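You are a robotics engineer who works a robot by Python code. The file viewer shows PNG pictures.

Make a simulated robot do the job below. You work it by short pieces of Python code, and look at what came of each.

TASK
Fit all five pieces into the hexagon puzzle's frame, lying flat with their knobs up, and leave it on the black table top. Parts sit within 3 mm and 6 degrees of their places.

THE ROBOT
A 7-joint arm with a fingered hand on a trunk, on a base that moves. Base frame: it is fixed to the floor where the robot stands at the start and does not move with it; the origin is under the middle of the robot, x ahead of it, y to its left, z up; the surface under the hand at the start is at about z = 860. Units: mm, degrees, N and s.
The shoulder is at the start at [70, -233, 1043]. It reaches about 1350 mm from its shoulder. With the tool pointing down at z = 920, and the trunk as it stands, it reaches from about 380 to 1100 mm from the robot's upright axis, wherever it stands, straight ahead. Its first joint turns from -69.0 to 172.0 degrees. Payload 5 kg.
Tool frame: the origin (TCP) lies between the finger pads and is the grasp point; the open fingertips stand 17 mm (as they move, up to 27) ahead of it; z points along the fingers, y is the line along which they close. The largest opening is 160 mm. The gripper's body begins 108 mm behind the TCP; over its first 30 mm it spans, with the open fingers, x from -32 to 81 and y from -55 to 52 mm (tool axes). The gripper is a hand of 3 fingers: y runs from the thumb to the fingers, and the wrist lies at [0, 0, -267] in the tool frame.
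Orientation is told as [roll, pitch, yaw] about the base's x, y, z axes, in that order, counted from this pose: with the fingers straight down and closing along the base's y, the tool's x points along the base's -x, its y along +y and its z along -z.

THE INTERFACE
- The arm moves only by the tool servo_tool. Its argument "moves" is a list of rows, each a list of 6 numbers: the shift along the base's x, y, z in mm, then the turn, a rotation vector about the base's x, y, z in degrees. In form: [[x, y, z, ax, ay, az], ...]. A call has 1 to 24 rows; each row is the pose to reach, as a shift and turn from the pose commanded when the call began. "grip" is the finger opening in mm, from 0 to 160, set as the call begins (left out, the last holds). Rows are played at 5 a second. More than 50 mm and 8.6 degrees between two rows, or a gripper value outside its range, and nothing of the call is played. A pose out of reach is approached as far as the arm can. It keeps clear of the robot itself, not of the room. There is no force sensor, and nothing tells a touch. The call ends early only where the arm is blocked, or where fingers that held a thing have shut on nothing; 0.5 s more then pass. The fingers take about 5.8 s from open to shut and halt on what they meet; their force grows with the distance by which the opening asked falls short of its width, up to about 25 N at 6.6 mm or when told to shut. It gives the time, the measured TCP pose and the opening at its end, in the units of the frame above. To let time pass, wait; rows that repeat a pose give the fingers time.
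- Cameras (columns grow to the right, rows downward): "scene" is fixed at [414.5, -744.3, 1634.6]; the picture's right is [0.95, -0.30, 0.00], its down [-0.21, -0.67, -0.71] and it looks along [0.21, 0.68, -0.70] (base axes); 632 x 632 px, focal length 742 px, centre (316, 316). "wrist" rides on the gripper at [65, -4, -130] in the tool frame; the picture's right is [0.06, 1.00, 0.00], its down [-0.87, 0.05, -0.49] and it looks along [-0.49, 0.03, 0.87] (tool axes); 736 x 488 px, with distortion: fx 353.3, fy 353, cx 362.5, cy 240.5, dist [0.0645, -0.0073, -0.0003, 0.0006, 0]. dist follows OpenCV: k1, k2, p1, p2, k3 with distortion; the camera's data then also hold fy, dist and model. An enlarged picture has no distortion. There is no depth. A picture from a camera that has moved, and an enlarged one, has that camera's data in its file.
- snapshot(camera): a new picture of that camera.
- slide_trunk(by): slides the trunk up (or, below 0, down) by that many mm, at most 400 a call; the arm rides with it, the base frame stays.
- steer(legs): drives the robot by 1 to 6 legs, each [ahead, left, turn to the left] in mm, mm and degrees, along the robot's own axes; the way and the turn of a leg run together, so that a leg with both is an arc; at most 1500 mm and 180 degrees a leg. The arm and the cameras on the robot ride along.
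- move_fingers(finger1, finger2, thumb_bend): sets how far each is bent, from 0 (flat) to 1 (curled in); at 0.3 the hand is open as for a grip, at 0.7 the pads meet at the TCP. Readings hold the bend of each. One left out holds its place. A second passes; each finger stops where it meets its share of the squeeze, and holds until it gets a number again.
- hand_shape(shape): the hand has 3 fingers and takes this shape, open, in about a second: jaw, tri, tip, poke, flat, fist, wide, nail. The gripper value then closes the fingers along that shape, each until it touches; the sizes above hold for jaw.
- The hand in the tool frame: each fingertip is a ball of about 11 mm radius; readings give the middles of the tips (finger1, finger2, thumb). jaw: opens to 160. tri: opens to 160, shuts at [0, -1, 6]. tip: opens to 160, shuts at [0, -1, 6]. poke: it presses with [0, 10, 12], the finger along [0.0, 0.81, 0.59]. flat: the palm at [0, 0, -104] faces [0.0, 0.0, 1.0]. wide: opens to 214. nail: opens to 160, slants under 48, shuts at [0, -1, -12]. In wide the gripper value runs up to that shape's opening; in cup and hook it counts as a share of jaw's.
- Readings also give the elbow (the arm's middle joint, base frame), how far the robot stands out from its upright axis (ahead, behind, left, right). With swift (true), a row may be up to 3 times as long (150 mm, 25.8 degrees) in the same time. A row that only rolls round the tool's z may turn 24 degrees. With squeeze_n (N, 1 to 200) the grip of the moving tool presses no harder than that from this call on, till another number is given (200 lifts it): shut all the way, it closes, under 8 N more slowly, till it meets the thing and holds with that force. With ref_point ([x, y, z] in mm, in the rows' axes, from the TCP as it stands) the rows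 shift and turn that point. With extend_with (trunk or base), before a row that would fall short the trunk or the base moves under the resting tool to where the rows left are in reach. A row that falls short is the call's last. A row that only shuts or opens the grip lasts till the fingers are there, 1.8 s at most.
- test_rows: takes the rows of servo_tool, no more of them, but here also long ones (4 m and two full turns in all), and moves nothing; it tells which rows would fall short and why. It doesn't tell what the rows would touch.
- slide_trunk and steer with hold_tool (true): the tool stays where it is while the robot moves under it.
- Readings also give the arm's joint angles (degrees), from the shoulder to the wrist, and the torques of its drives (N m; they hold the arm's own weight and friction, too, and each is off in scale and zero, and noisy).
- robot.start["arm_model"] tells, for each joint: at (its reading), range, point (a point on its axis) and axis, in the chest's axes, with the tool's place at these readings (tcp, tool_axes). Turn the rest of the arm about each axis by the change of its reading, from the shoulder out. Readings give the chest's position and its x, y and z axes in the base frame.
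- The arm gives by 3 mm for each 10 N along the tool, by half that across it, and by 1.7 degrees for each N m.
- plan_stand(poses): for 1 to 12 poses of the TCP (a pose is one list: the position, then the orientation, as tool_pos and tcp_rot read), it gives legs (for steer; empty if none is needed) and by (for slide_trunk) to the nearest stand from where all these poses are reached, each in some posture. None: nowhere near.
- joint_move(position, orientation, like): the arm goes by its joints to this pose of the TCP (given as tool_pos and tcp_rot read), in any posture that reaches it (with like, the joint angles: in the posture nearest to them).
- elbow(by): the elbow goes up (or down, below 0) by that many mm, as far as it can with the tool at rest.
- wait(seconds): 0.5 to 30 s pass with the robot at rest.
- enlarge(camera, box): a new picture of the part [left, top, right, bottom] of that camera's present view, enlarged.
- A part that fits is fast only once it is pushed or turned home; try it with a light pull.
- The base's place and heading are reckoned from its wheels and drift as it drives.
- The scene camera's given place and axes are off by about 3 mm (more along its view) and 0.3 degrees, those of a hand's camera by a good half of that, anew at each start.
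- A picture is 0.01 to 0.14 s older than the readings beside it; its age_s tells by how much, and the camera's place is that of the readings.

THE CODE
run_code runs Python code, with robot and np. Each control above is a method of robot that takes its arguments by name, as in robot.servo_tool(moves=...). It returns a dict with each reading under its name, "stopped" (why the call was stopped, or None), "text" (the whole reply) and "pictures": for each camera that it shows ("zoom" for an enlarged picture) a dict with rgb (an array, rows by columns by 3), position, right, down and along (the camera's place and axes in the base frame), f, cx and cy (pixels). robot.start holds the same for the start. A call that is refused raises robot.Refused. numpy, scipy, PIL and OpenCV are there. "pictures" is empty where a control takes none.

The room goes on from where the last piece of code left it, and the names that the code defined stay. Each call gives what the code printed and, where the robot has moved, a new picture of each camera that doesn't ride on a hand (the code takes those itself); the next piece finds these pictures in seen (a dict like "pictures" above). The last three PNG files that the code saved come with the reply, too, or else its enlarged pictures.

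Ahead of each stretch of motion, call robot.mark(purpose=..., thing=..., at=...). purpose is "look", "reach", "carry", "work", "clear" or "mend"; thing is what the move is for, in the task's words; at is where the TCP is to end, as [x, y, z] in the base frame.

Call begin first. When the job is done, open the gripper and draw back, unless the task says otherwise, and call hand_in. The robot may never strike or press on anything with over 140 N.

Request:
begin()

```text
The code runs in /workdir/runs/start0.
time: 0.0
tool_pos: [648.6, 244.3, 1123.1]
tcp_rot: [0.0, 0.0, 0.0]
finger_gap: 160.1
shape: jaw
bend: [0.3, 0.3, 0.3]
fingertips: [[14.5, 89.7, 7.1], [-14.4, 89.2, 7.3], [-0.4, -92.1, 5.2]]
joint angles: [138.4, -4.8, -103.3, 79.1, -83.7, 50.3, 80.9]
joint torques: [39.65, 21.19, 7.99, -16.75, 0.36, 0.65, -0.5]
elbow: [446.9, -149.8, 1451.5]
trunk travel left (down, up): [-433.0, 507.0]
robot x, y, heading: [-1.6, -0.2, 0.3]
stands out: [708.0, 280.0, 347.0, 309.0]
chest position: [4.2, -0.1, 1042.4]
chest axes: [[1.0, 0.0, -0.004], [0.0, 1.0, 0.0006], [0.004, -0.0006, 1.0]]
at 0 s; pictures: scene
```

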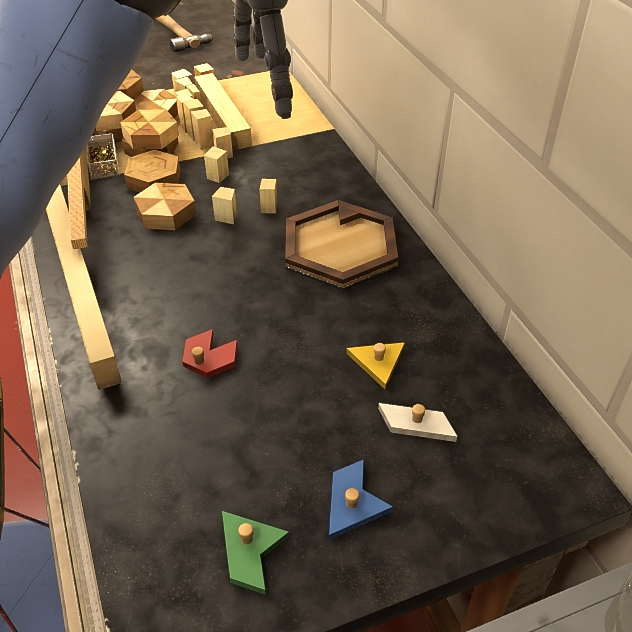

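```python
from PIL import Image
import cv2, json
print({k:v for k,v in robot.start.items() if k not in('pictures','text')})
p=robot.start['pictures']['scene']
print({k:v for k,v in p.items() if k!='rgb'})
Z={}
for n,b in dict(frame=[272,175,412,315],yw=[335,320,475,460],gb=[205,430,405,630]).items():
    r=robot.enlarge(camera='scene',box=b)
    Z[n]=r['pictures']['zoom']
    print({k:v for k,v in Z[n].items() if k!='rgb'},Z[n]['rgb'].shape)
    Image.fromarray(Z[n]['rgb']).save(n+'.png')
```

```text
{'stopped': None, 'time': 0.0, 'tool_pos': [648.6, 244.3, 1123.1], 'tcp_rot': [0.0, 0.0, 0.0], 'finger_gap': 160.1, 'shape': 'jaw', 'bend': [0.3, 0.3, 0.3], 'fingertips': [[14.5, 89.7, 7.1], [-14.4, 89.2, 7.3], [-0.4, -92.1, 5.2]], 'joint angles': [138.4, -4.8, -103.3, 79.1, -83.7, 50.3, 80.9], 'joint torques': [39.65, 21.19, 7.99, -16.75, 0.36, 0.65, -0.5], 'elbow': [446.9, -149.8, 1451.5], 'trunk travel left (down, up)': [-433.0, 507.0], 'robot x, y, heading': [-1.6, -0.2, 0.3], 'stands out': [708.0, 280.0, 347.0, 309.0], 'chest position': [4.2, -0.1, 1042.4], 'chest axes': [[1.0, 0.0, -0.004], [0.0, 1.0, 0.0006], [0.004, -0.0006, 1.0]], 'arm_model': {'at': [138.36, -4.8, -103.34, 79.12, -83.66, 50.33, 80.9], 'range': [[-66.0, 170.0], [-23.0, 147.0], [-147.0, 147.0], [2.0, 144.0], [-84.0, 84.0], [-115.0, 115.0], [-172.0, 172.0]], 'point': [[65.8, -144.6, 0.9], [65.8, -232.5, 1.0], [176.9, -218.4, 126.9], [440.5, -148.7, 412.6], [566.4, 258.1, 412.3], [638.5, 246.6, 352.7], [638.9, 246.5, 297.7]], 'axis': [[0.0, -1.0, 0.0006], [0.75, -0.0004, -0.6614], [0.6591, 0.0841, 0.7473], [-0.7425, 0.2303, 0.629], [0.6248, -0.1004, 0.7743], [0.158, 0.9874, 0.0005], [0.0071, -0.0006, -1.0]], 'slides': [False, False, False, False, False, False, False], 'tcp': [640.4, 246.4, 86.0], 'tool_axes':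 [[-1.0, -0.0001, -0.0071], [-0.0001, 1.0, -0.0006], [0.0071, -0.0006, -1.0]]}}
{'position': array([ 414.5, -744.3, 1634.6]), 'right': array([ 0.9545, -0.2982,  0.    ]), 'down': array([-0.2092, -0.6696, -0.7127]), 'along': array([ 0.2125,  0.6802, -0.7015]), 'f': 742.3, 'cx': 316.0, 'cy': 316.0, 'age_s': 0.032}
{'position': array([ 414.5, -744.3, 1634.6]), 'right': array([ 0.9545, -0.2982,  0.    ]), 'down': array([-0.2092, -0.6696, -0.7127]), 'along': array([ 0.2125,  0.6802, -0.7015]), 'f': 3351.0, 'cx': 198.6, 'cy': 636.5, 'age_s': 0.032} (632, 632, 3)
{'position': array([ 414.5, -744.3, 1634.6]), 'right': array([ 0.9545, -0.2982,  0.    ]), 'down': array([-0.2092, -0.6696, -0.7127]), 'along': array([ 0.2125,  0.6802, -0.7015]), 'f': 3351.0, 'cx': -85.8, 'cy': -18.1, 'age_s': 0.032} (632, 632, 3)
{'position': array([ 414.5, -744.3, 1634.6]), 'right': array([ 0.9545, -0.2982,  0.    ]), 'down': array([-0.2092, -0.6696, -0.7127]), 'along': array([ 0.2125,  0.6802, -0.7015]), 'f': 2345.7, 'cx': 350.8, 'cy': -360.2, 'age_s': 0.032} (632, 632, 3)
at 0 s; pictures: frame.png, yw.png, gb.png
```

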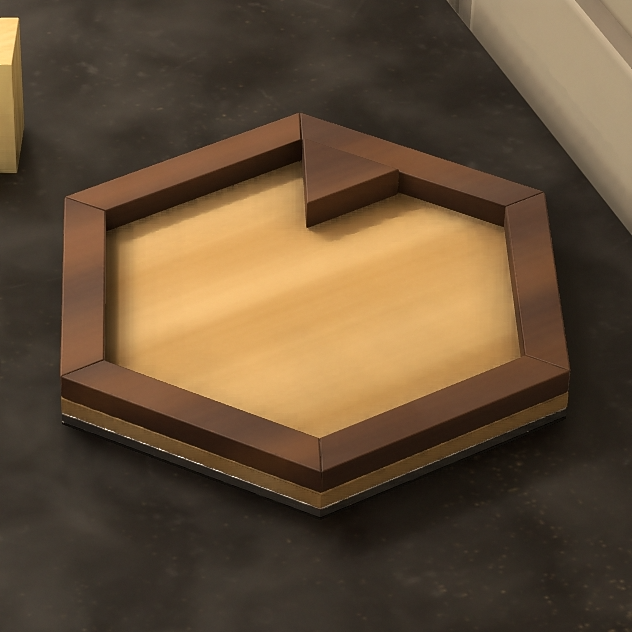

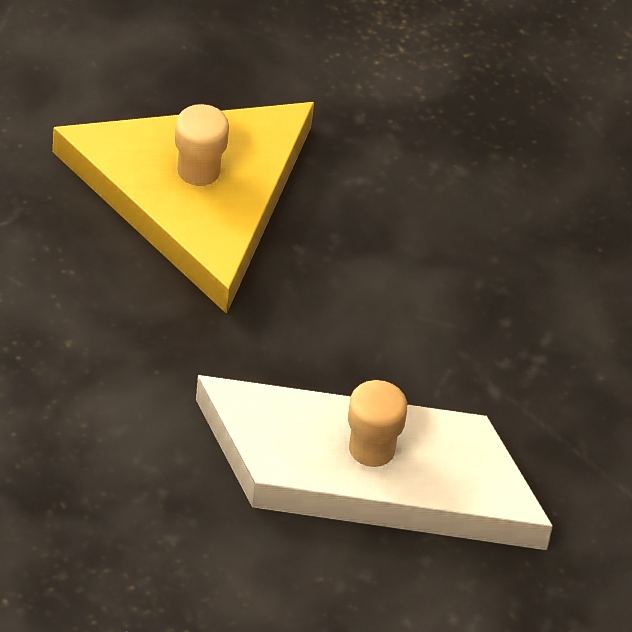

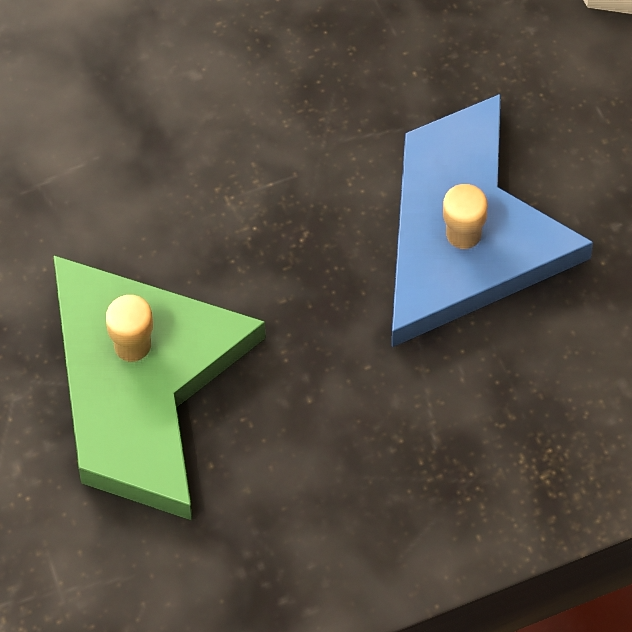

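```python
r=robot.enlarge(camera='scene',box=[157,300,263,406]); Z['red']=r['pictures']['zoom']; Image.fromarray(Z['red']['rgb']).save('red.png')
r=robot.snapshot(camera='wrist'); W0=r['pictures']['wrist']; print({k:v for k,v in W0.items() if k!='rgb'}); Image.fromarray(W0['rgb']).save('w0.png')
print(r['text'])
```

```text
{'position': array([ 583.2,  241.9, 1253.4]), 'right': array([-6.33e-02,  9.98e-01,  7.00e-04]), 'down': array([0.869 , 0.0548, 0.4919]), 'along': array([ 0.4909,  0.0317, -0.8706]), 'f': 353.3, 'cx': 362.5, 'cy': 240.5, 'fy': 353.0, 'dist': array([ 0.0645, -0.0073, -0.0003,  0.0006,  0.    ]), 'model': 'radial', 'age_s': 0.047}
taken
at 0 s; pictures: red.png, w0.png
```

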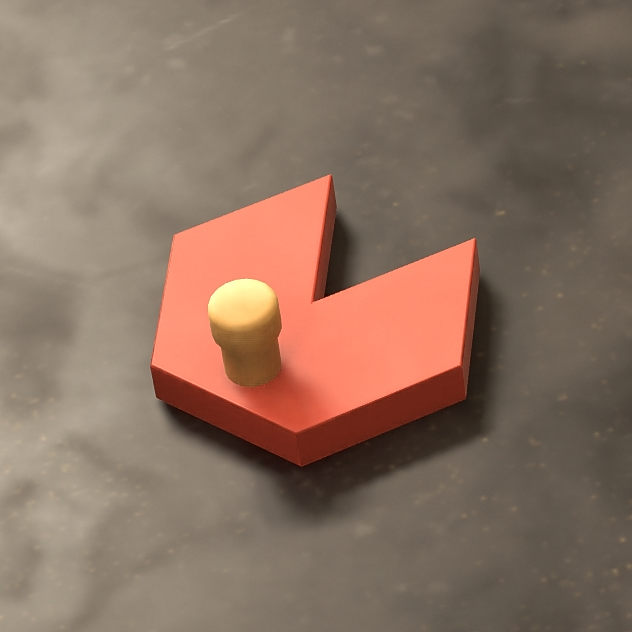

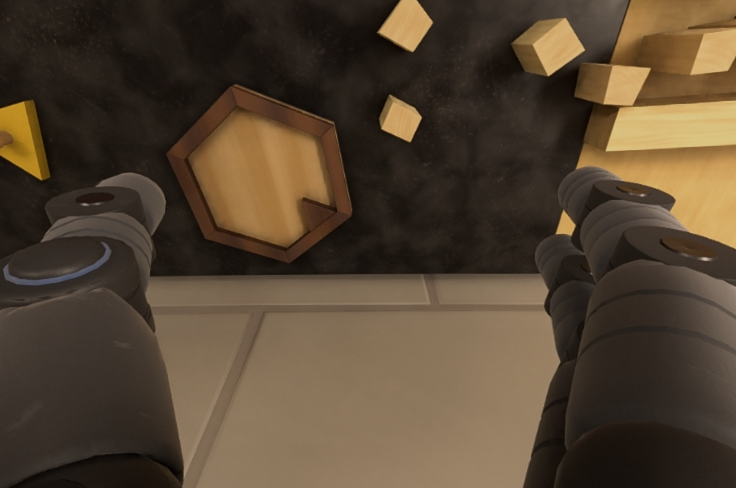

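```python
def ray(P,uv):
    uv=np.array(uv,float).reshape(-1,2)
    if 'dist' in P and P['dist'] is not None:
        K=np.array([[P['f'],0,P['cx']],[0,P.get('fy',P['f']),P['cy']],[0,0,1]])
        n=cv2.undistortPoints(uv.reshape(-1,1,2),K,np.array(P['dist'])).reshape(-1,2)
    else:
        n=(uv-[P['cx'],P['cy']])/P['f']
    return n[:,:1]*P['right']+n[:,1:]*P['down']+P['along']
def bp(P,uv,z):
    d=ray(P,uv); t=(z-P['position'][2])/d[:,2]
    return P['position']+d*t[:,None]
def proj(P,X):
    X=np.array(X,float).reshape(-1,3)-P['position']
    x=X@P['right']/(X@P['along']); y=X@P['down']/(X@P['along'])
    if 'dist' in P and P['dist'] is not None:
        k1,k2,p1,p2,k3=P['dist']; r2=x*x+y*y; s=1+k1*r2+k2*r2**2+k3*r2**3
        x,y=x*s+2*p1*x*y+p2*(r2+2*x*x), y*s+p1*(r2+2*y*y)+2*p2*x*y
    return np.c_[x*P['f']+P['cx'],y*P.get('fy',P['f'])+P['cy']]
def tri(obs):
    A=np.zeros((3,3));b=np.zeros(3)
    for P,uv in obs:
        d=ray(P,uv)[0];d/=np.linalg.norm(d);M=np.eye(3)-np.outer(d,d);A+=M;b+=M@P['position']
    X=np.linalg.solve(A,b)
    return X,[np.round(proj(P,X)[0]-uv,1) for P,uv in obs]
np.set_printoptions(precision=2,suppress=True,linewidth=150)
r=robot.enlarge(camera='wrist',box=[150,70,370,280]); Z['wframe']=r['pictures']['zoom']; Image.fromarray(Z['wframe']['rgb']).save('wf.png')
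print({k:v for k,v in Z['wframe'].items() if k!='rgb'},Z['wframe']['rgb'].shape)
pts=dict(
 yellow=('yw',[(53,128),(314,102),(228,290)]),
 white=('yw',[(198,375),(486,416),(551,526),(254,484)]),
 green=('gb',[(54,256),(264,322),(174,393),(190,504),(80,468)]),
 blue=('gb',[(499,95),(497,187),(592,242),(392,331),(406,133)]),
 red=('red',[(331,175),(312,303),(475,238),(462,365),(297,432),(151,364),(174,235)]),
 fin=('frame',[(301,139),(398,169),(505,206),(525,355),(319,438),(104,360),(106,211)]),
 fout=('frame',[(300,113),(543,193),(570,371),(322,471),(61,376),(65,197)]))
for k,(n,uv) in pts.items():
    X=bp(Z[n],uv,870 if k[0]!='f' else 880)
    print(k);print(X[:,:2].T);print(np.linalg.norm(np.roll(X,-1,0)-X,axis=1)); d=np.roll(X,-1,0)-X; print(np.degrees(np.arctan2(d[:,1],d[:,0])))
```

```text
{'position': array([ 583.2,  241.9, 1253.4]), 'right': array([-0.06,  1.  ,  0.  ]), 'down': array([0.87, 0.05, 0.49]), 'along': array([ 0.49,  0.03, -0.87]), 'f': 827.3, 'cx': 602.9, 'cy': 393.8, 'age_s': 0.047} (486, 736, 3)
yellow
[[ 668.03  749.85  696.25]
 [ -77.72  -91.62 -155.46]]
[82.99 83.36 82.7 ]
[  -9.64 -130.02  109.95]
white
[[ 676.28  749.95  751.24  677.42]
 [-182.96 -221.7  -262.64 -224.38]]
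[83.24 40.96 83.15 41.43]
[-27.74 -88.19 152.6   91.58]
green
[[ 446.14  512.38  474.81  470.01  437.32]
 [-277.97 -326.57 -343.51 -384.28 -360.68]]
[82.16 41.21 41.04 40.32 83.18]
[ -36.27 -155.73  -96.71  144.18   83.91]
blue
[[ 625.91  611.16  636.62  555.1   586.02]
 [-260.47 -298.97 -331.4  -343.63 -266.16]]
[41.23 41.23 82.43 83.41 40.3 ]
[-110.97  -51.86 -171.47   68.25    8.11]
red
[[495.5  482.67 524.   511.95 471.36 443.17 455.67]
 [ 15.39 -24.73 -15.55 -54.38 -63.24 -32.56   6.83]]
[42.12 42.34 40.66 41.55 41.66 41.33 40.74]
[-107.73   12.53 -107.23 -167.69  132.58   72.4    12.12]
fin
[[759.98 788.6  818.62 794.42 711.16 652.63 677.17]
 [231.74 203.07 169.92  87.65  67.38 129.09 210.94]]
[40.51 44.72 85.75 85.7  85.06 85.45 85.38]
[ -45.06  -47.83 -106.39 -166.31  133.48   73.31   14.1 ]
fout
[[764.93 834.92 806.25 706.67 635.9  665.05]
 [247.64 173.1   74.84  51.06 125.23 223.62]]
[102.25 102.36 102.38 102.51 102.62 102.73]
[ -46.8  -106.27 -166.57  133.65   73.5    13.52]
at 0 s; pictures: wf.png
```

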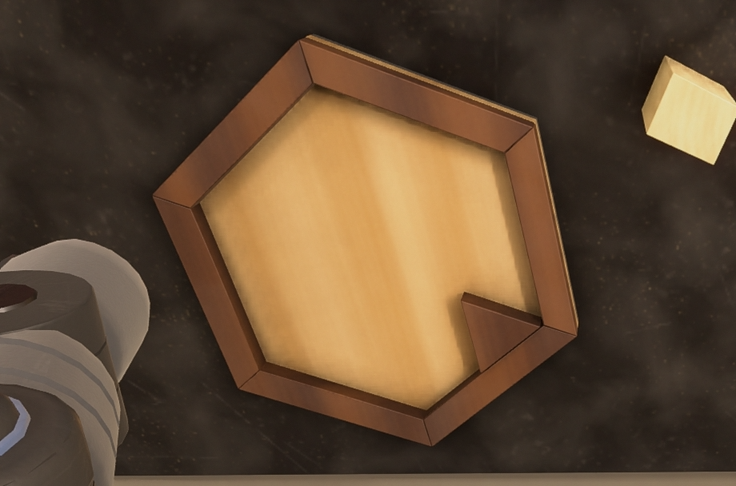

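```python
so=pts['fout'][1]; wo=[(578,335),(431,446),(237,388),(153,197),(302,40),(535,124)]
for a,b in zip(so,wo): print(tri([(Z['frame'],a),(Z['wframe'],b)]))
si=[(301,139),(505,206),(525,355),(319,438),(104,360),(106,211),(306,203),(398,169)]; wi=[(542,325),(425,418),(259,370),(191,208),(313,84),(506,153),(462,300),(479,373)]
for a,b in zip(si,wi): print(tri([(Z['frame'],a),(Z['wframe'],b)]))
# heights by vertical edges
def height(P,top,bot,ztop):
    X=bp(P,top,ztop)[0]
    zs=np.arange(ztop-40,ztop+40,.05); U=proj(P,np.c_[np.tile(X[:2],(len(zs),1)),zs]); i=np.argmin(np.linalg.norm(U-bot,axis=1)); return ztop-zs[i],U[i]-bot
print(height(Z['frame'],(322,471),(322,491),880),height(Z['frame'],(322,471),(322,508),880),height(Z['frame'],(322,471),(322,517),880))
print(height(Z['frame'],(306,203),(306,227),880))
print(height(Z['red'],(297,432),(301,466),870),height(Z['yw'],(228,290),(227,313),870),height(Z['yw'],(551,526),(547,549),870))
print(height(Z['red'],(244,303),(252,365),890),height(Z['yw'],(378,401),(373,447),890),height(Z['yw'],(202,123),(199,168),890))
```

```text
(array([760.93, 241.  , 884.25]), [array([-4.2,  2.6]), array([-0.2,  3.8])])
(array([830.48, 166.21, 884.72]), [array([-3.4,  2.8]), array([-0.1,  3.1])])
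(array([801.64,  68.62, 884.72]), [array([-4.6,  3.2]), array([-0.1,  3.8])])
(array([703.54,  45.94, 884.48]), [array([-3.6,  1.7]), array([-0.1,  3. ])])
(array([633.25, 120.48, 884.02]), [array([-4. ,  1.1]), array([-0.2,  3.7])])
(array([661.37, 217.33, 884.62]), [array([-5.4,  1.7]), array([-0.7,  4.9])])
(array([755.55, 223.2 , 885.94]), [array([-3.6,  2.2]), array([-0.2,  3.2])])
(array([814.13, 163.59, 884.08]), [array([-4.5,  3.4]), array([-0.1,  4. ])])
(array([790.1 ,  81.39, 884.84]), [array([-4.1,  2.8]), array([-0.1,  3.4])])
(array([707.8 ,  62.1 , 884.46]), [array([-4. ,  1.9]), array([-0.1,  3.4])])
(array([649.94, 123.43, 884.75]), [array([-3.2,  1.1]), array([-0.2,  2.9])])
(array([674.04, 204.94, 884.46]), [array([-3.9,  1.4]), array([-0.4,  3.5])])
(array([744.48, 184.59, 886.6 ]), [array([-3.7,  2.1]), array([-0.2,  3.2])])
(array([783.11, 192.5 , 887.66]), [array([-3.4,  2.4]), array([-0.1,  3.1])])
(np.float64(9.050000000028149), array([-0.69,  0.02])) (np.float64(16.850000000021055), array([-1.28, -0.01])) (np.float64(21.00000000001728), array([-1.59, -0.04]))
(np.float64(11.05000000002633), array([-0.67, -0.05]))
(np.float64(11.750000000025693), array([ 1.2 , -0.15])) (np.float64(10.50000000002683), array([-1.3 , -0.11])) (np.float64(10.60000000002674), array([-1.  , -0.24]))
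(np.float64(21.00000000001728), array([ 2.03, -0.31])) (np.float64(20.750000000017508), array([-2.05, -0.37])) (np.float64(20.200000000018008), array([-0.95, -0.03]))
at 0 s; pictures: none, as the robot has not moved
```

```python
from matplotlib.path import Path
```

```text
Traceback (most recent call last):
  File "code5", line 2, in <module>
    from matplotlib.path import Path
ModuleNotFoundError: No module named 'matplotlib'
at 0 s; pictures: none, as the robot has not moved
```

```python
def R2(a):
    a=np.radians(a);return np.array([[np.cos(a),-np.sin(a)],[np.sin(a),np.cos(a)]])
def u2(a): return R2(a)[:,0]
# lattice polygons in unit edges, own frame: first edge direction = 0
shape={};pose0={}
for k in ['yellow','white','green','blue','red']:
    X=bp(Z[pts[k][0]],pts[k][1],870)[:,:2]; d=np.roll(X,-1,0)-X
    L=np.round(np.linalg.norm(d,axis=1)/41.5); A=np.degrees(np.arctan2(d[:,1],d[:,0]))
    rel=np.round((A-A[0])/60)*60; a0=np.average(A-rel,weights=L**2)
    V=np.vstack([[0,0],np.cumsum([l*u2(a) for l,a in zip(L,rel)],0)]); assert np.allclose(V[-1],0)
    V=V[:-1]
    M=cv2.moments((V*1000).astype(np.float32)); c=np.array([M['m10'],M['m01']])/M['m00']/1000
    V=V-c; shape[k]=V
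    t=(X-42*V@R2(a0).T).mean(0); pose0[k]=(t,a0); print(k,t,a0)
FA=13.5; FC=np.array([735.5,149.2])
hexv=np.array([2*u2(60*i) for i in range(6)])
def inside(poly,p): return cv2.pointPolygonTest((poly*1000).astype(np.float32),(float(p[0]*1000),float(p[1]*1000)),False)>0
lat=[i*u2(0)+j*u2(60) for i in range(-4,5) for j in range(-4,5)]
cells=[p+s*u2(30)/np.sqrt(3) for p in lat for s in(1,-1)]; cells=[c for c in cells if inside(hexv,c)]
fixed=np.array([2*u2(60),u2(60),u2(60)+u2(0)])
free=frozenset(i for i,c in enumerate(cells) if not inside(fixed,c)); print(len(cells),len(free))
area=dict(yellow=4,white=4,green=5,blue=5,red=5)
opts={}
for k,V in shape.items():
    o={}
    for a in range(0,360,60):
        W=V@R2(a).T
        for p in lat:
            t=p-W[0]; s=frozenset(i for i,c in enumerate(cells) if inside(W+t,c))
            if len(s)==area[k] and s<=free: o.setdefault(s,[]).append((a,t))
    opts[k]=o
sols=[]
def rec(ks,rem,cur):
    if not ks: sols.append(dict(cur));return
    for s,v in opts[ks[0]].items():
        if s<=rem: rec(ks[1:],rem-s,cur+[(ks[0],v)])
rec(list(shape),free,[])
wrap=lambda a:(a+180)%360-180
for s in sols:
    print('sol')
    for k,v in s.items(): print(' ',k,[(a,round(wrap(a+FA-pose0[k][1]),1)) for a,t in v],FC+42*R2(FA)@v[0][1])
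print(bp(W0,[(200,274),(500,274)],862))
```

```text
yellow [ 704.71 -108.27] -9.90009592157901
white [ 713.72 -222.92] -27.715251375261676
green [ 464.21 -329.73] -36.15155790697818
blue [ 595.36 -306.15] -111.59866001980953
red [479.89 -27.31] -107.5760604139563
24 23
sol
  yellow [(0, np.float64(23.4)), (120, np.float64(143.4)), (240, np.float64(-96.6))] [700.32 115.82]
  white [(60, np.float64(101.2)), (240, np.float64(-78.8))] [686.17 174.76]
  green [(60, np.float64(109.7))] [754.99 104.  ]
  blue [(240, np.float64(5.1))] [732.22 180.83]
  red [(0, np.float64(121.1))] [780.99 157.63]
[[868.46  44.27 862.  ]
 [843.56 441.94 862.  ]]
at 0 s; pictures: none, as the robot has not moved
```

```python
from scipy.ndimage import map_coordinates, gaussian_filter, gaussian_filter1d
from scipy.optimize import least_squares
from scipy.spatial.transform import Rotation as Rot
S0=robot.start['pictures']['scene']
def zoom_scene(X,half=53):
    u=proj(S0,X)[0]; u=np.clip(np.round(u),half,632-half).astype(int)
    return robot.enlarge(camera='scene',box=[int(u[0]-half),int(u[1]-half),int(u[0]+half),int(u[1]+half)])['pictures']['zoom']
def edge_pts(P,A,B,w=6,n=20,m=0.1,thr=4):
    """subpixel edge points near the 3D segment A-B"""
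    if 'sm' not in P: P['sm']=gaussian_filter(P['rgb'].astype(np.float32),(0.7,0.7,0))
    im=P['sm']; ts=np.linspace(m,1-m,n); X=A+(B-A)*ts[:,None]; U=proj(P,X); T=proj(P,X+(B-A)*1e-3)-U; T/=np.linalg.norm(T,axis=1)[:,None]; N=T[:,::-1]*[1,-1]
    s=np.arange(-w-1,w+1.01,.25); out=[]
    for t,u,tt,nn in zip(ts,U,T,N):
        if not(w+3<u[0]<im.shape[1]-w-3 and w+3<u[1]<im.shape[0]-w-3): continue
        q=u[None,None]+s[:,None,None]*nn+np.arange(-2,3)[None,:,None]*tt-0.5
        pr=np.stack([map_coordinates(im[...,c],[q[...,1],q[...,0]],order=1).mean(1) for c in range(3)],1)
        g=np.linalg.norm(gaussian_filter1d(pr,2,axis=0,order=1),axis=1)*4
        i=np.argmax(g[4:-4])+4
        if g[i]<thr or g[i]<g[i-1] or g[i]<g[i+1]: continue
        o=s[i]+.25*.5*(g[i-1]-g[i+1])/(g[i-1]-2*g[i]+g[i+1]-1e-9)
        out.append([t,*(u+o*nn),g[i]])
    return np.array(out).reshape(-1,4)
def fitline(U):
    vx,vy,x,y=cv2.fitLine(U.astype(np.float32),cv2.DIST_L1,0,.001,.001).ravel()
    for _ in range(3):
        r=(U-[x,y])@[vy,-vx]; ok=abs(r)<max(.5,2.5*np.median(abs(r)))
        vx,vy,x,y=cv2.fitLine(U[ok].astype(np.float32),cv2.DIST_L2,0,.001,.001).ravel()
    return np.array([vy,-vx,-(vy*x-vx*y)],float)
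def refine_poly(P,uv,z,w=3):
    X=bp(P,uv,z); L=[fitline(edge_pts(P,X[i],X[(i+1)%len(X)],w=w,n=40,m=.05)[:,1:3]) for i in range(len(X))]
    C=[np.cross(L[i-1],L[i]) for i in range(len(X))]; return np.array([c[:2]/c[2] for c in C])
ZS={};CS={}
for k in shape:
    ZS[k]=zoom_scene([*pose0[k][0],872])
    uv=proj(ZS[k],bp(Z[pts[k][0]],np.array(pts[k][1])+.5,873))
    CS[k]=refine_poly(ZS[k],uv,873,w=4)
    X=bp(ZS[k],CS[k],873); d=np.roll(X,-1,0)-X
    print(k,(CS[k]-uv).T,np.linalg.norm(d,axis=1),np.degrees(np.arctan2(d[:,1],d[:,0]))%60,sep='\n')
Image.fromarray(np.hstack([ZS[k]['rgb'] for k in ['yellow','white']])).save('a.png')
Image.fromarray(np.hstack([ZS[k]['rgb'] for k in ['green','blue']])).save('b.png')
Image.fromarray(ZS['red']['rgb']).save('c.png')
```

```text
yellow
[[-1.01 -0.78  0.07]
 [-2.22 -1.31 -1.77]]
[82.69 82.86 82.67]
[50.16 50.08 50.02]
white
[[-1.92  0.18  2.32  1.41]
 [-1.48 -1.26  0.16 -1.78]]
[83.38 41.28 83.05 41.45]
[32.28 32.16 32.28 32.56]
green
[[-1.72  0.75 -1.35  0.74 -3.19]
 [-2.44 -1.79 -1.56  0.9  -3.44]]
[82.36 41.38 41.41 41.14 82.66]
[23.75 23.96 23.71 23.45 23.76]
blue
[[ 1.05  0.03  1.38 -0.68 -2.08]
 [-2.96 -0.78 -0.71 -0.05 -0.44]]
[41.61 41.29 82.52 83.13 41.  ]
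[8.75 8.32 8.5  8.44 8.48]
red
[[-0.42 -0.24 -0.3  -2.29 -1.46  0.28 -0.97]
 [-1.7  -1.03 -0.83 -0.47  0.24 -0.28 -0.75]]
[42.2  42.14 40.61 41.31 41.24 41.32 40.83]
[12.36 12.46 12.13 12.72 12.13 12.83 12.45]
at 0 s; pictures: a.png, b.png, c.png
```

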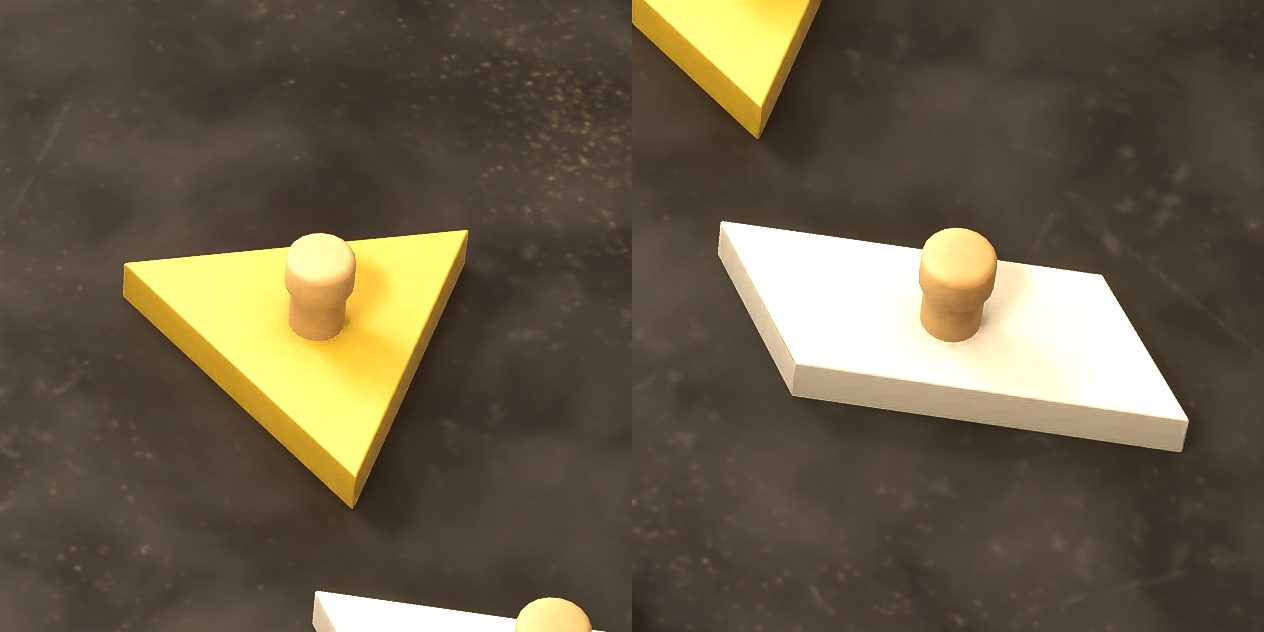

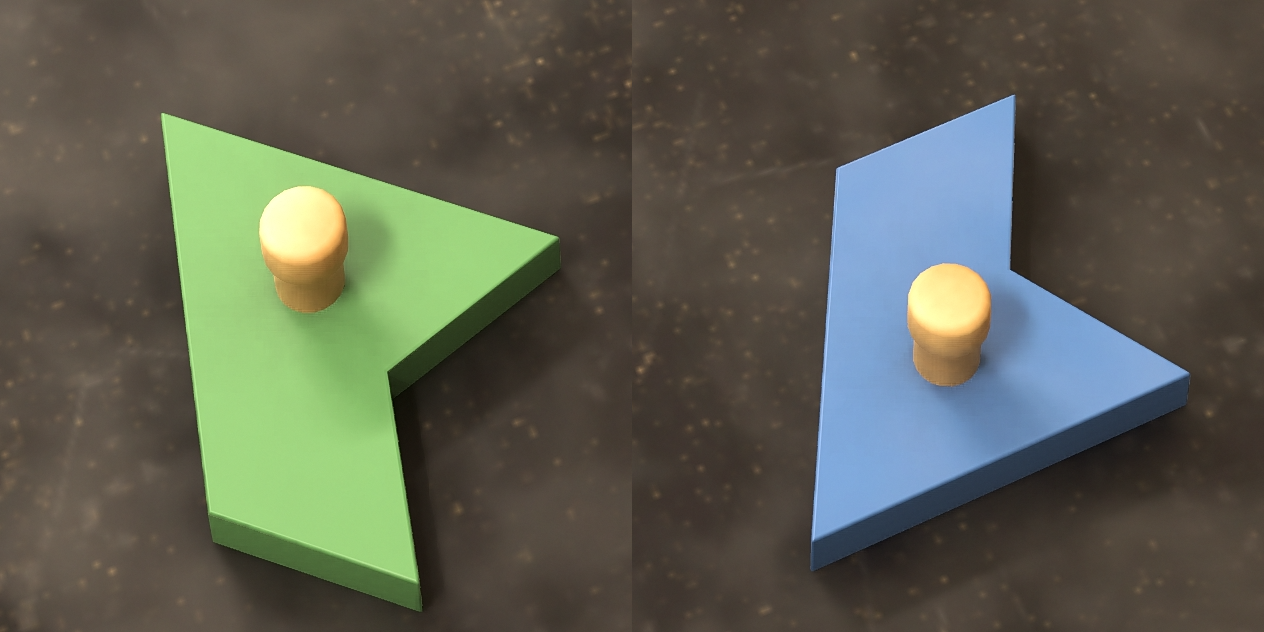

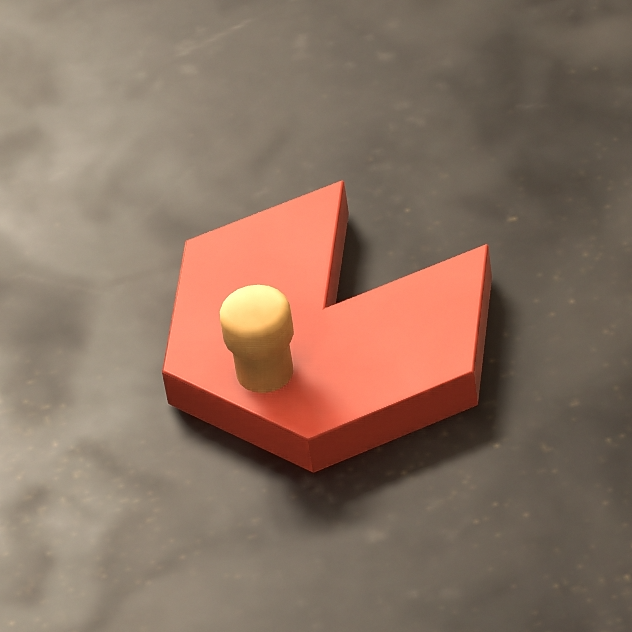

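```python
def offset_poly(V,g):
    # inset by g (any winding)
    d=np.roll(V,-1,0)-V; d/=np.linalg.norm(d,axis=1)[:,None]
    sgn=np.sign(np.sum(V[:,0]*np.roll(V[:,1],-1)-V[:,1]*np.roll(V[:,0],-1)))
    n=sgn*np.c_[-d[:,1],d[:,0]]; n0=np.roll(n,1,0)
    return V+g*(n+n0)/(1+(n*n0).sum(1))[:,None]
kb=dict(yellow=((317,339),(321,233)),white=((319,341),(326,228)),green=((309,311),(304,186)),blue=((314,385),(318,263)),red=((264,391),(256,285)))
knob={}
for k in shape:
    P=ZS[k]; X=bp(P,CS[k],873)[:,:2]
    f=least_squares(lambda p:(offset_poly(shape[k]*p[3],p[4])@R2(p[2]).T+p[:2]-X).ravel(),[*pose0[k][0],pose0[k][1],42,.4]).x
    pose0[k]=(f[:2],f[2])
    b=bp(P,kb[k][0],873)[0]; depth=(b-P['position'])@P['along']; fw=P['along'][:2]/np.linalg.norm(P['along'][:2])
    c=b[:2]+6.5*fw; knob[k]=R2(-f[2])@(c-f[:2])
    zs=np.arange(880,910,.05); U=proj(P,np.c_[np.tile(c+fw*7.3,(len(zs),1)),zs]); i=np.argmin(abs(U[:,1]-kb[k][1][1]))
    print(k,f,'knob',c,knob[k],'mm/px',round(depth/P['f'],3),'h',zs[i]-873+.7)
sol=sols[0]
col=dict(yellow=(240,210,0),white=(220,220,220),green=(60,180,60),blue=(60,100,220),red=(220,50,50))
im=np.full((800,800,3),255,np.uint8)
tp=lambda p:np.round(np.c_[400-(np.atleast_2d(p)[:,1]-FC[1])*4,400-(np.atleast_2d(p)[:,0]-FC[0])*4]).astype(np.int32)
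KT={}
for k,v in sol.items():
    a,t=v[0]; c=FC+42*R2(FA)@t; cv2.fillPoly(im,[tp(offset_poly(shape[k]*42,.4)@R2(a+FA).T+c)],col[k]); KT[k]=c+R2(a+FA)@knob[k]
    cv2.circle(im,tuple(int(x) for x in tp(KT[k])[0]),32,(150,90,30),-1)
Image.fromarray(im).save('lay.png')
for k in KT: print(k,KT[k],{j:(round(float(np.linalg.norm(KT[j]-KT[k]))),round(float(np.degrees(np.arctan2(*(KT[j]-KT[k])[::-1]))))) for j in KT if j!=k})
```

```text
yellow [ 703.69 -110.51   -9.91   18.76  -13.05] knob [ 703.94 -109.69] [0.11 0.84] mm/px 0.231 h 21.799999999987175
white [ 712.8  -224.99  -27.71   41.85    0.21] knob [ 712.6  -224.25] [-0.52  0.57] mm/px 0.214 h 21.94999999998704
green [ 464.15 -331.37  -36.27   41.67    0.25] knob [ 465.46 -322.64] [-4.11  7.82] mm/px 0.187 h 21.999999999986994
blue [ 594.96 -307.97 -111.55   42.02    0.42] knob [ 591.78 -315.22] [ 7.91 -0.29] mm/px 0.194 h 22.149999999986857
red [ 479.8   -29.89 -107.57   42.05    0.6 ] knob [466.05 -42.52] [16.2 -9.3] mm/px 0.23 h 21.699999999987266
yellow [700.23 116.66] {'white': (60, 104), 'green': (48, -17), 'blue': (64, 63), 'red': (105, 20)}
white [685.48 174.42] {'yellow': (60, -76), 'green': (94, -50), 'blue': (44, -1), 'red': (116, -11)}
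green [746.33 102.29] {'yellow': (48, 163), 'white': (94, 130), 'blue': (73, 103), 'red': (73, 44)}
blue [729.7  173.33] {'yellow': (64, -117), 'white': (44, 179), 'green': (73, -77), 'red': (72, -17)}
red [798.91 152.37] {'yellow': (105, -160), 'white': (116, 169), 'green': (73, -136), 'blue': (72, 163)}
at 0 s; pictures: lay.png
```

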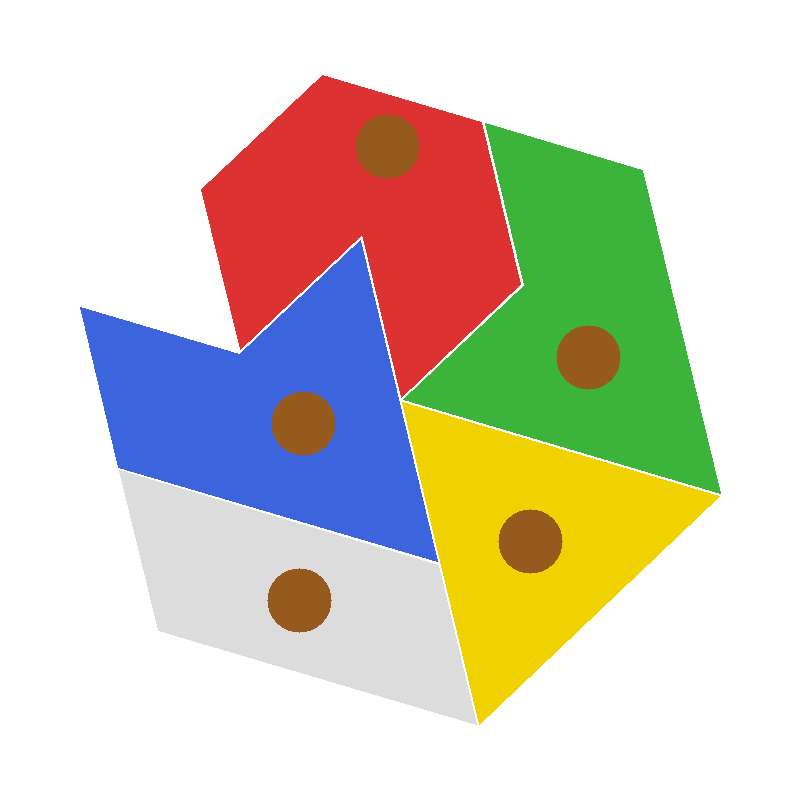

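```python
RT0=np.diag([-1.,1,-1])
def Rz(a): return Rot.from_euler('z',a,degrees=True)
cmd=dict(p=np.array(robot.start['tool_pos'],float),R=Rot.identity())
def row(p,R): return [*(np.array(p)-cmd['p']),*(R*cmd['R'].inv()).as_rotvec(degrees=True)]
def T(*poses):
    r=robot.test_rows(moves=[[float(x) for x in row(p[:3],Rz(p[3]))] for p in poses]); print(r['text']); return r
r=T((520,60,1030,-70),(466,-42,945,-117),(466,-42,894,-117),(466,-42,945,-117),(640,50,960,-55),(795,147,945,4),(795,147,905,4))
print(r)
T((795,147,945,4),(592,-315,945,-5),(592,-315,894,-5),(726,170,945,0),(600,-80,960,-55),(465,-322,945,-110),(465,-322,894,-110),(600,-80,960,-55),(742,98,905,0),(712,-224,945,79),(712,-224,894,79),(682,170,905,0),(704,-110,894,-23));
```

```text
would fall short: row 2, 3, 4, 5 (row 2: joint 5, 7 at its end (1 is at the shoulder); short by 143.0 mm and 47.0 degrees; another posture of the arm reaches the last pose; with extend_with the robot looks for a place from which the rows are in reach)
fingertips at the last pose, as now bent (base frame): [[773.0, 237.0, 899.0], [803.0, 239.0, 899.0], [801.0, 57.0, 901.0]]
{'stopped': None, 'text': 'would fall short: row 2, 3, 4, 5 (row 2: joint 5, 7 at its end (1 is at the shoulder); short by 143.0 mm and 47.0 degrees; another posture of the arm reaches the last pose; with extend_with the robot looks for a place from which the rows are in reach)\nfingertips at the last pose, as now bent (base frame): [[773.0, 237.0, 899.0], [803.0, 239.0, 899.0], [801.0, 57.0, 901.0]]', 'would fall short': 'row 2, 3, 4, 5 (row 2: joint 5, 7 at its end (1 is at the shoulder); short by 143.0 mm and 47.0 degrees; another posture of the arm reaches the last pose; with extend_with the robot looks for a place from which the rows are in reach)', 'fingertips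 at the last pose, as now bent (base frame)': [[773.0, 237.0, 899.0], [803.0, 239.0, 899.0], [801.0, 57.0, 901.0]], 'pictures': {}}
would fall short: row 6, 7, 8 (row 6: joint 5, 7 at its end (1 is at the shoulder); short by 102.0 mm and 21.0 degrees; another posture of the arm reaches the last pose; with extend_with the robot looks for a place from which the rows are in reach)
fingertips at the last pose, as now bent (base frame): [[725.0, -20.0, 888.0], [753.0, -32.0, 888.0], [668.0, -193.0, 890.0]]
at 0 s; pictures: scene
```

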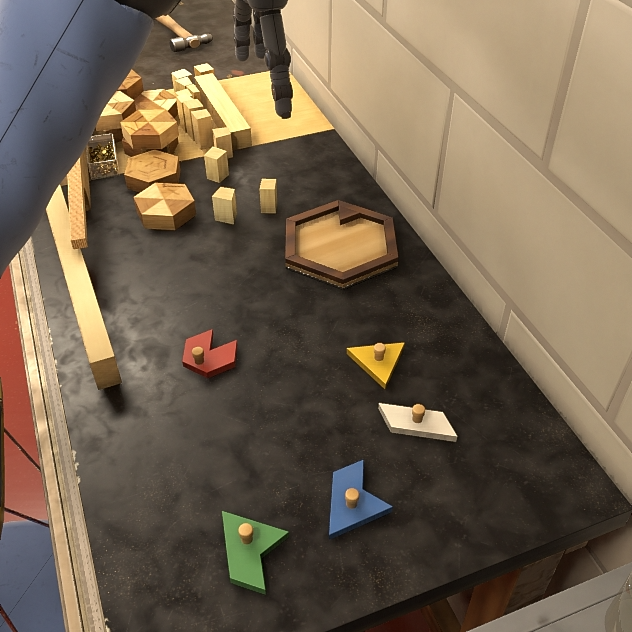

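```python
AM=robot.start['arm_model']; q0=np.array(AM['at']); lo,hi=np.array(AM['range']).T
CP=np.array(robot.start['chest position']); CA=np.array(robot.start['chest axes']).T
def fk(q,dz=0):
    R=np.eye(3);t=np.zeros(3);P=[]
    for i in range(7):
        p=np.array(AM['point'][i]);a=np.array(AM['axis'][i]);a/=np.linalg.norm(a)
        P.append(R@p+t)
        Ri=Rot.from_rotvec(a*np.radians(q[i]-q0[i])).as_matrix(); t=R@(p-Ri@p)+t; R=R@Ri
    P.append(R@np.array(AM['tcp'])+t)
    return np.array(P)@CA.T+CP+[0,0,dz], CA@R@np.array(AM['tool_axes']).T
def ik(p,yaw,qi,dz=0):
    Rt=Rz(yaw).as_matrix()@RT0
    def f(q):
        P,R=fk(q,dz); return np.r_[P[-1]-p,5*Rot.from_matrix(R@Rt.T).as_rotvec(degrees=True),1e-3*(q-qi)]
    s=least_squares(f,np.clip(qi,lo+.1,hi-.1),bounds=(lo,hi),max_nfev=60); return s.x,np.linalg.norm(s.fun[:6])
print(fk(q0)[0])
rng=np.random.default_rng(0)
for p,yaw in [((466,-42,894),-117),((795,147,905),4),((465,-322,894),-110)]:
    print(p,yaw); L=[]
    for i in range(14):
        q,e=ik(np.array(p),yaw,q0 if i==0 else q0+rng.normal(size=7)*[40,30,40,20,70,60,70])
        if e<1: L.append(np.r_[q,fk(q)[0][3],fk(q)[0][4]])
    L=np.array(L); print(np.round(L[np.argsort(L[:,0])]).astype(int) if len(L) else None)
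for p in [(466,-42),(465,-322)]:
  for yaw in (-100,-90,-80,-70,-60,-50):
    print(p,yaw,robot.test_rows(moves=[[float(x) for x in row((*p,z),Rz(yaw))] for z in(945,894)])['text'].split('\n')[0][:120])
```

```text
[[  70.   -144.7  1042.95]
 [  70.   -232.6  1043.  ]
 [ 181.61 -218.58 1168.46]
 [ 446.35 -149.05 1453.15]
 [ 572.25  257.75 1452.59]
 [ 644.11  246.29 1392.69]
 [ 644.29  246.22 1337.69]
 [ 644.94  246.25 1125.99]]
(466, -42, 894) -117
[[ 118   29  -88  138  -82   28 -132  520 -471 1282  425  -58 1244]
 [ 126   29  -97  138  -73   28 -131  487 -469 1338  424  -58 1244]
 [ 150   20 -126  138  -42   30 -130  359 -395 1498  423  -60 1242]
 [ 153   18 -130  138  -38   30 -130  341 -378 1514  423  -61 1242]]
(795, 147, 905) 4
[[ 116    3 -103   78  -84   27   69  582 -230 1278  754  159 1255]
 [ 116    3 -103   78  -84   27   69  582 -230 1278  754  159 1255]
 [ 116    3 -103   78  -84   27   69  582 -230 1278  754  159 1255]
 [ 116    3 -103   78  -84   27   69  582 -230 1278  754  159 1255]
 [ 116    3 -103   78  -84   27   69  582 -230 1278  754  159 1255]
 [ 116    3 -103   78  -84   27   69  582 -230 1278  754  159 1255]
 [ 116    3 -104   78  -84   27   70  581 -229 1279  753  159 1255]
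 [ 118    3 -107   79  -80   30   71  573 -226 1295  749  160 1253]
 [ 118    3 -107   79  -80   30   71  572 -225 1297  749  160 1253]
 [ 120    2 -110   80  -77   33   72  564 -221 1312  746  159 1251]
 [ 120    2 -111   80  -77   33   72  564 -221 1313  745  159 1251]
 [ 125    1 -119   82  -67   39   76  540 -205 1351  737  157 1245]
 [ 137   -7 -139   86  -37   49   92  472 -144 1427  724  139 1233]]
(465, -322, 894) -110
None
(466, -42) -100 would fall short: row 1, 2 (row 1: joint 5, 7 at its end (1 is at the shoulder); short by 118.0 mm and 31.0 degrees; ano
(466, -42) -90 would fall short: row 1, 2 (row 1: joint 5, 7 at its end (1 is at the shoulder); short by 94.0 mm and 22.0 degrees; anot
(466, -42) -80 would fall short: row 1, 2 (row 1: joint 5, 7 at its end (1 is at the shoulder); short by 66.0 mm and 14.0 degrees; anot
(466, -42) -70 would fall short: row 1, 2 (row 1: joint 5, 7 at its end (1 is at the shoulder); short by 31.0 mm and 6.0 degrees; the l
(466, -42) -60 every row is in reach
(466, -42) -50 every row is in reach
(465, -322) -100 would fall short: row 1, 2 (row 1: joint 5, 7 at its end (1 is at the shoulder); short by 41.0 mm and 7.0 degrees; the l
(465, -322) -90 every row is in reach
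(465, -322) -80 every row is in reach
(465, -322) -70 every row is in reach
(465, -322) -60 every row is in reach
(465, -322) -50 every row is in reach
at 0 s; pictures: scene
```

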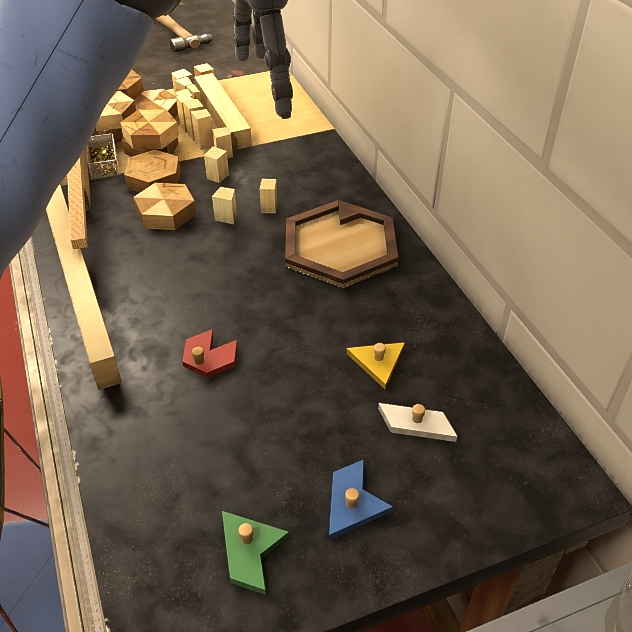

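```python
T((610,190,1100,60),(560,100,1050,120),(500,10,990,180),(466,-42,945,243),(466,-42,894,243),(466,-42,945,243),(540,0,950,180),(620,40,950,120),(700,90,950,60),(795,147,945,4),(795,147,905,4),(795,147,950,4),(592,-315,945,-5),(592,-315,894,-5),(726,170,945,0),(465,-322,945,-70),(465,-322,894,-70),(742,98,945,40),(712,-224,945,79),(712,-224,894,79),(682,170,905,0),(704,-110,894,-23));
```

```text
Traceback (most recent call last):
  File "code11", line 2, in <module>
    T((610,190,1100,60),(560,100,1050,120),(500,10,990,180),(466,-42,945,243),(466,-42,894,243),(466,-42,945,243),(540,0,950,180),(620,40,950,120),(700,90,950,60),(795,147,945,4),(795,147,905,4),(795,147,950,4),(592,-315,945,-5),(592,-315,894,-5),(726,170,945,0),(465,-322,945,-70),(465,-322,894,-70),(742,98,945,40),(712,-224,945,79),(712,-224,894,79),(682,170,905,0),(704,-110,894,-23));
    ~^^^^^^^^^^^^^^^^^^^^^^^^^^^^^^^^^^^^^^^^^^^^^^^^^^^^^^^^^^^^^^^^^^^^^^^^^^^^^^^^^^^^^^^^^^^^^^^^^^^^^^^^^^^^^^^^^^^^^^^^^^^^^^^^^^^^^^^^^^^^^^^^^^^^^^^^^^^^^^^^^^^^^^^^^^^^^^^^^^^^^^^^^^^^^^^^^^^^^^^^^^^^^^^^^^^^^^^^^^^^^^^^^^^^^^^^^^^^^^^^^^^^^^^^^^^^^^^^^^^^^^^^^^^^^^^^^^^^^^^^^^^^^^^^^^^^^^^^^^^^^^^^^^^^^^^^^^^^^^^^^^^^^^^^^^^^^^^^^^^^^^^^^^^^^^^^^^^^^^^^^^^^^^^^^^^^^^^^^^^^^^^
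  File "code9", line 7, in T
    r=robot.test_rows(moves=[[float(x) for x in row(p[:3],Rz(p[3]))] for p in poses]); print(r['text']); return r
Refused: row 22 goes too far
at 0 s; pictures: scene
```

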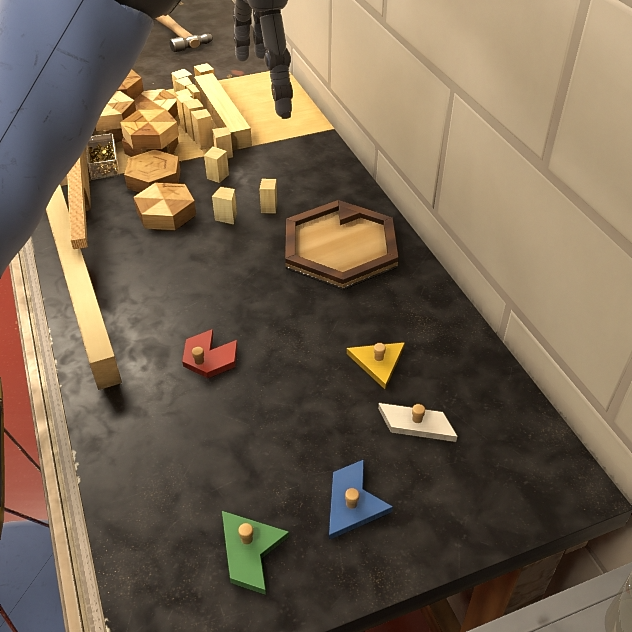

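```python
T((610,190,1100,60),(560,100,1050,120),(500,10,990,180),(466,-42,945,243),(466,-42,894,243),(466,-42,945,243),(540,0,950,180),(620,40,950,120),(700,90,950,60),(795,147,945,4),(795,147,905,4),(795,147,950,4),(592,-315,945,-5),(592,-315,894,-5),(726,170,945,0))
T((726,170,945,0),(465,-322,945,-70),(465,-322,894,-70),(742,98,945,40),(712,-224,945,79),(712,-224,894,79),(682,170,905,0),(704,-110,894,-23));
print(bp(S0,[(335,130),(632,510)],863), bp(S0,[(95,380),(120,378),(50,200)],885))
# extra sharp views of the frame for later calibration
def zoom_box(cam,b): return robot.enlarge(camera=cam,box=[int(round(x)) for x in b])['pictures']['zoom']
ZF0=zoom_box('scene',[279,180,405,306]); WF0=Z['wframe']
Image.fromarray(ZF0['rgb']).save('a.png')
```

```text
would fall short: row 4, 5, 6, 7 (row 4: joint 5, 7 at its end (1 is at the shoulder); short by 14.0 mm and 53.0 degrees; another posture of the arm reaches the last pose; with extend_with the robot looks for a place from which the rows are in reach)
fingertips at the last pose, as now bent (base frame): [[711.0, 261.0, 939.0], [741.0, 261.0, 939.0], [726.0, 79.0, 941.0]]
every row is in reach
fingertips at the last pose, as now bent (base frame): [[725.0, -20.0, 888.0], [753.0, -32.0, 888.0], [668.0, -193.0, 890.0]]
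[[ 841.46  495.7   863.  ]
 [ 904.84 -415.54  863.  ]] [[326.36 -45.49 885.  ]
 [358.35 -51.85 885.  ]
 [291.48 388.37 885.  ]]
at 0 s; pictures: scene, a.png
```

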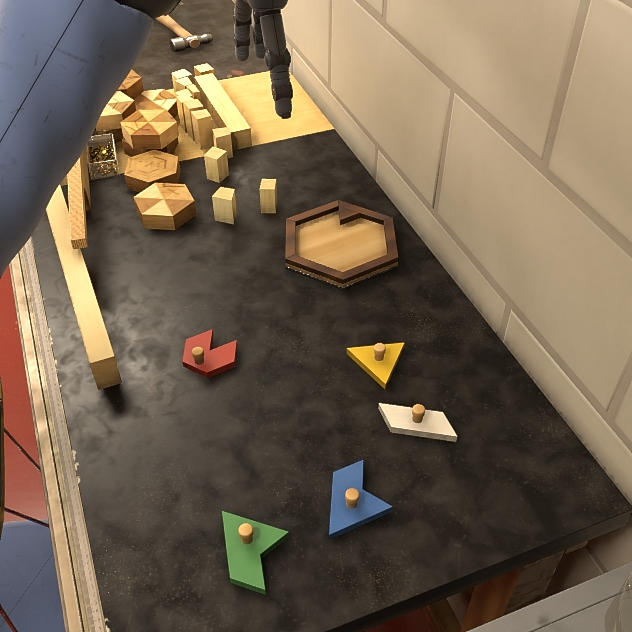

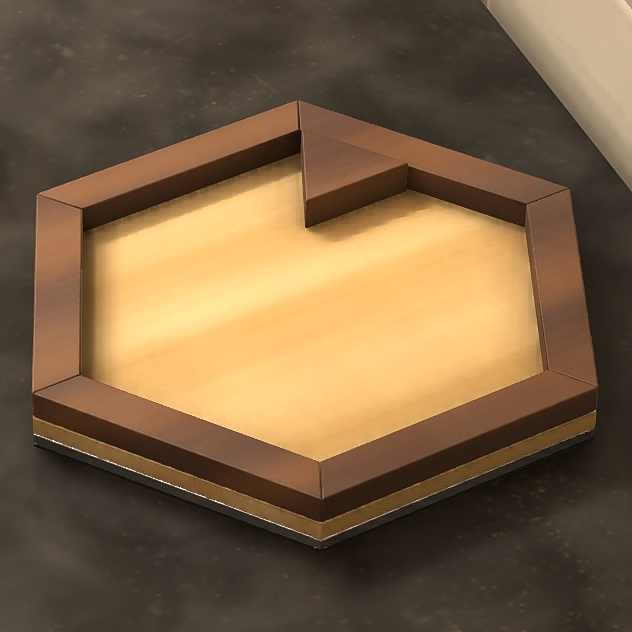

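```python
cmd=dict(p=np.array(robot.start['tool_pos'],float),yaw=0.,tilt=np.zeros(2))
def Rcmd(yaw,tilt): return Rot.from_rotvec([*tilt,0],degrees=True)*Rz(yaw)
def row(p,yaw,tilt=None):
    tilt=cmd['tilt'] if tilt is None else tilt
    v=(Rcmd(yaw,tilt)*Rcmd(cmd['yaw'],cmd['tilt']).inv()).as_rotvec(degrees=True)
    if abs(v[2]-(yaw-cmd['yaw']))>180: v=v-360*v/np.linalg.norm(v)
    return [float(x) for x in (*(np.array(p)-cmd['p']),*v)]
def T(*poses):
    r=robot.test_rows(moves=[row(p[:3],p[3]) for p in poses]); print(r['text'].split('\n')[0])
T((610,190,1100,60),(560,100,1050,120),(500,10,990,180),(466,-42,945,243),(466,-42,894,243),(466,-42,945,243),(540,0,950,180),(620,40,950,120),(700,90,950,60),(795,147,945,4),(795,147,905,4),(795,147,950,4),(592,-315,945,-5),(592,-315,894,-5),(726,170,945,0))
```

```text
every row is in reach
at 0 s; pictures: scene
```

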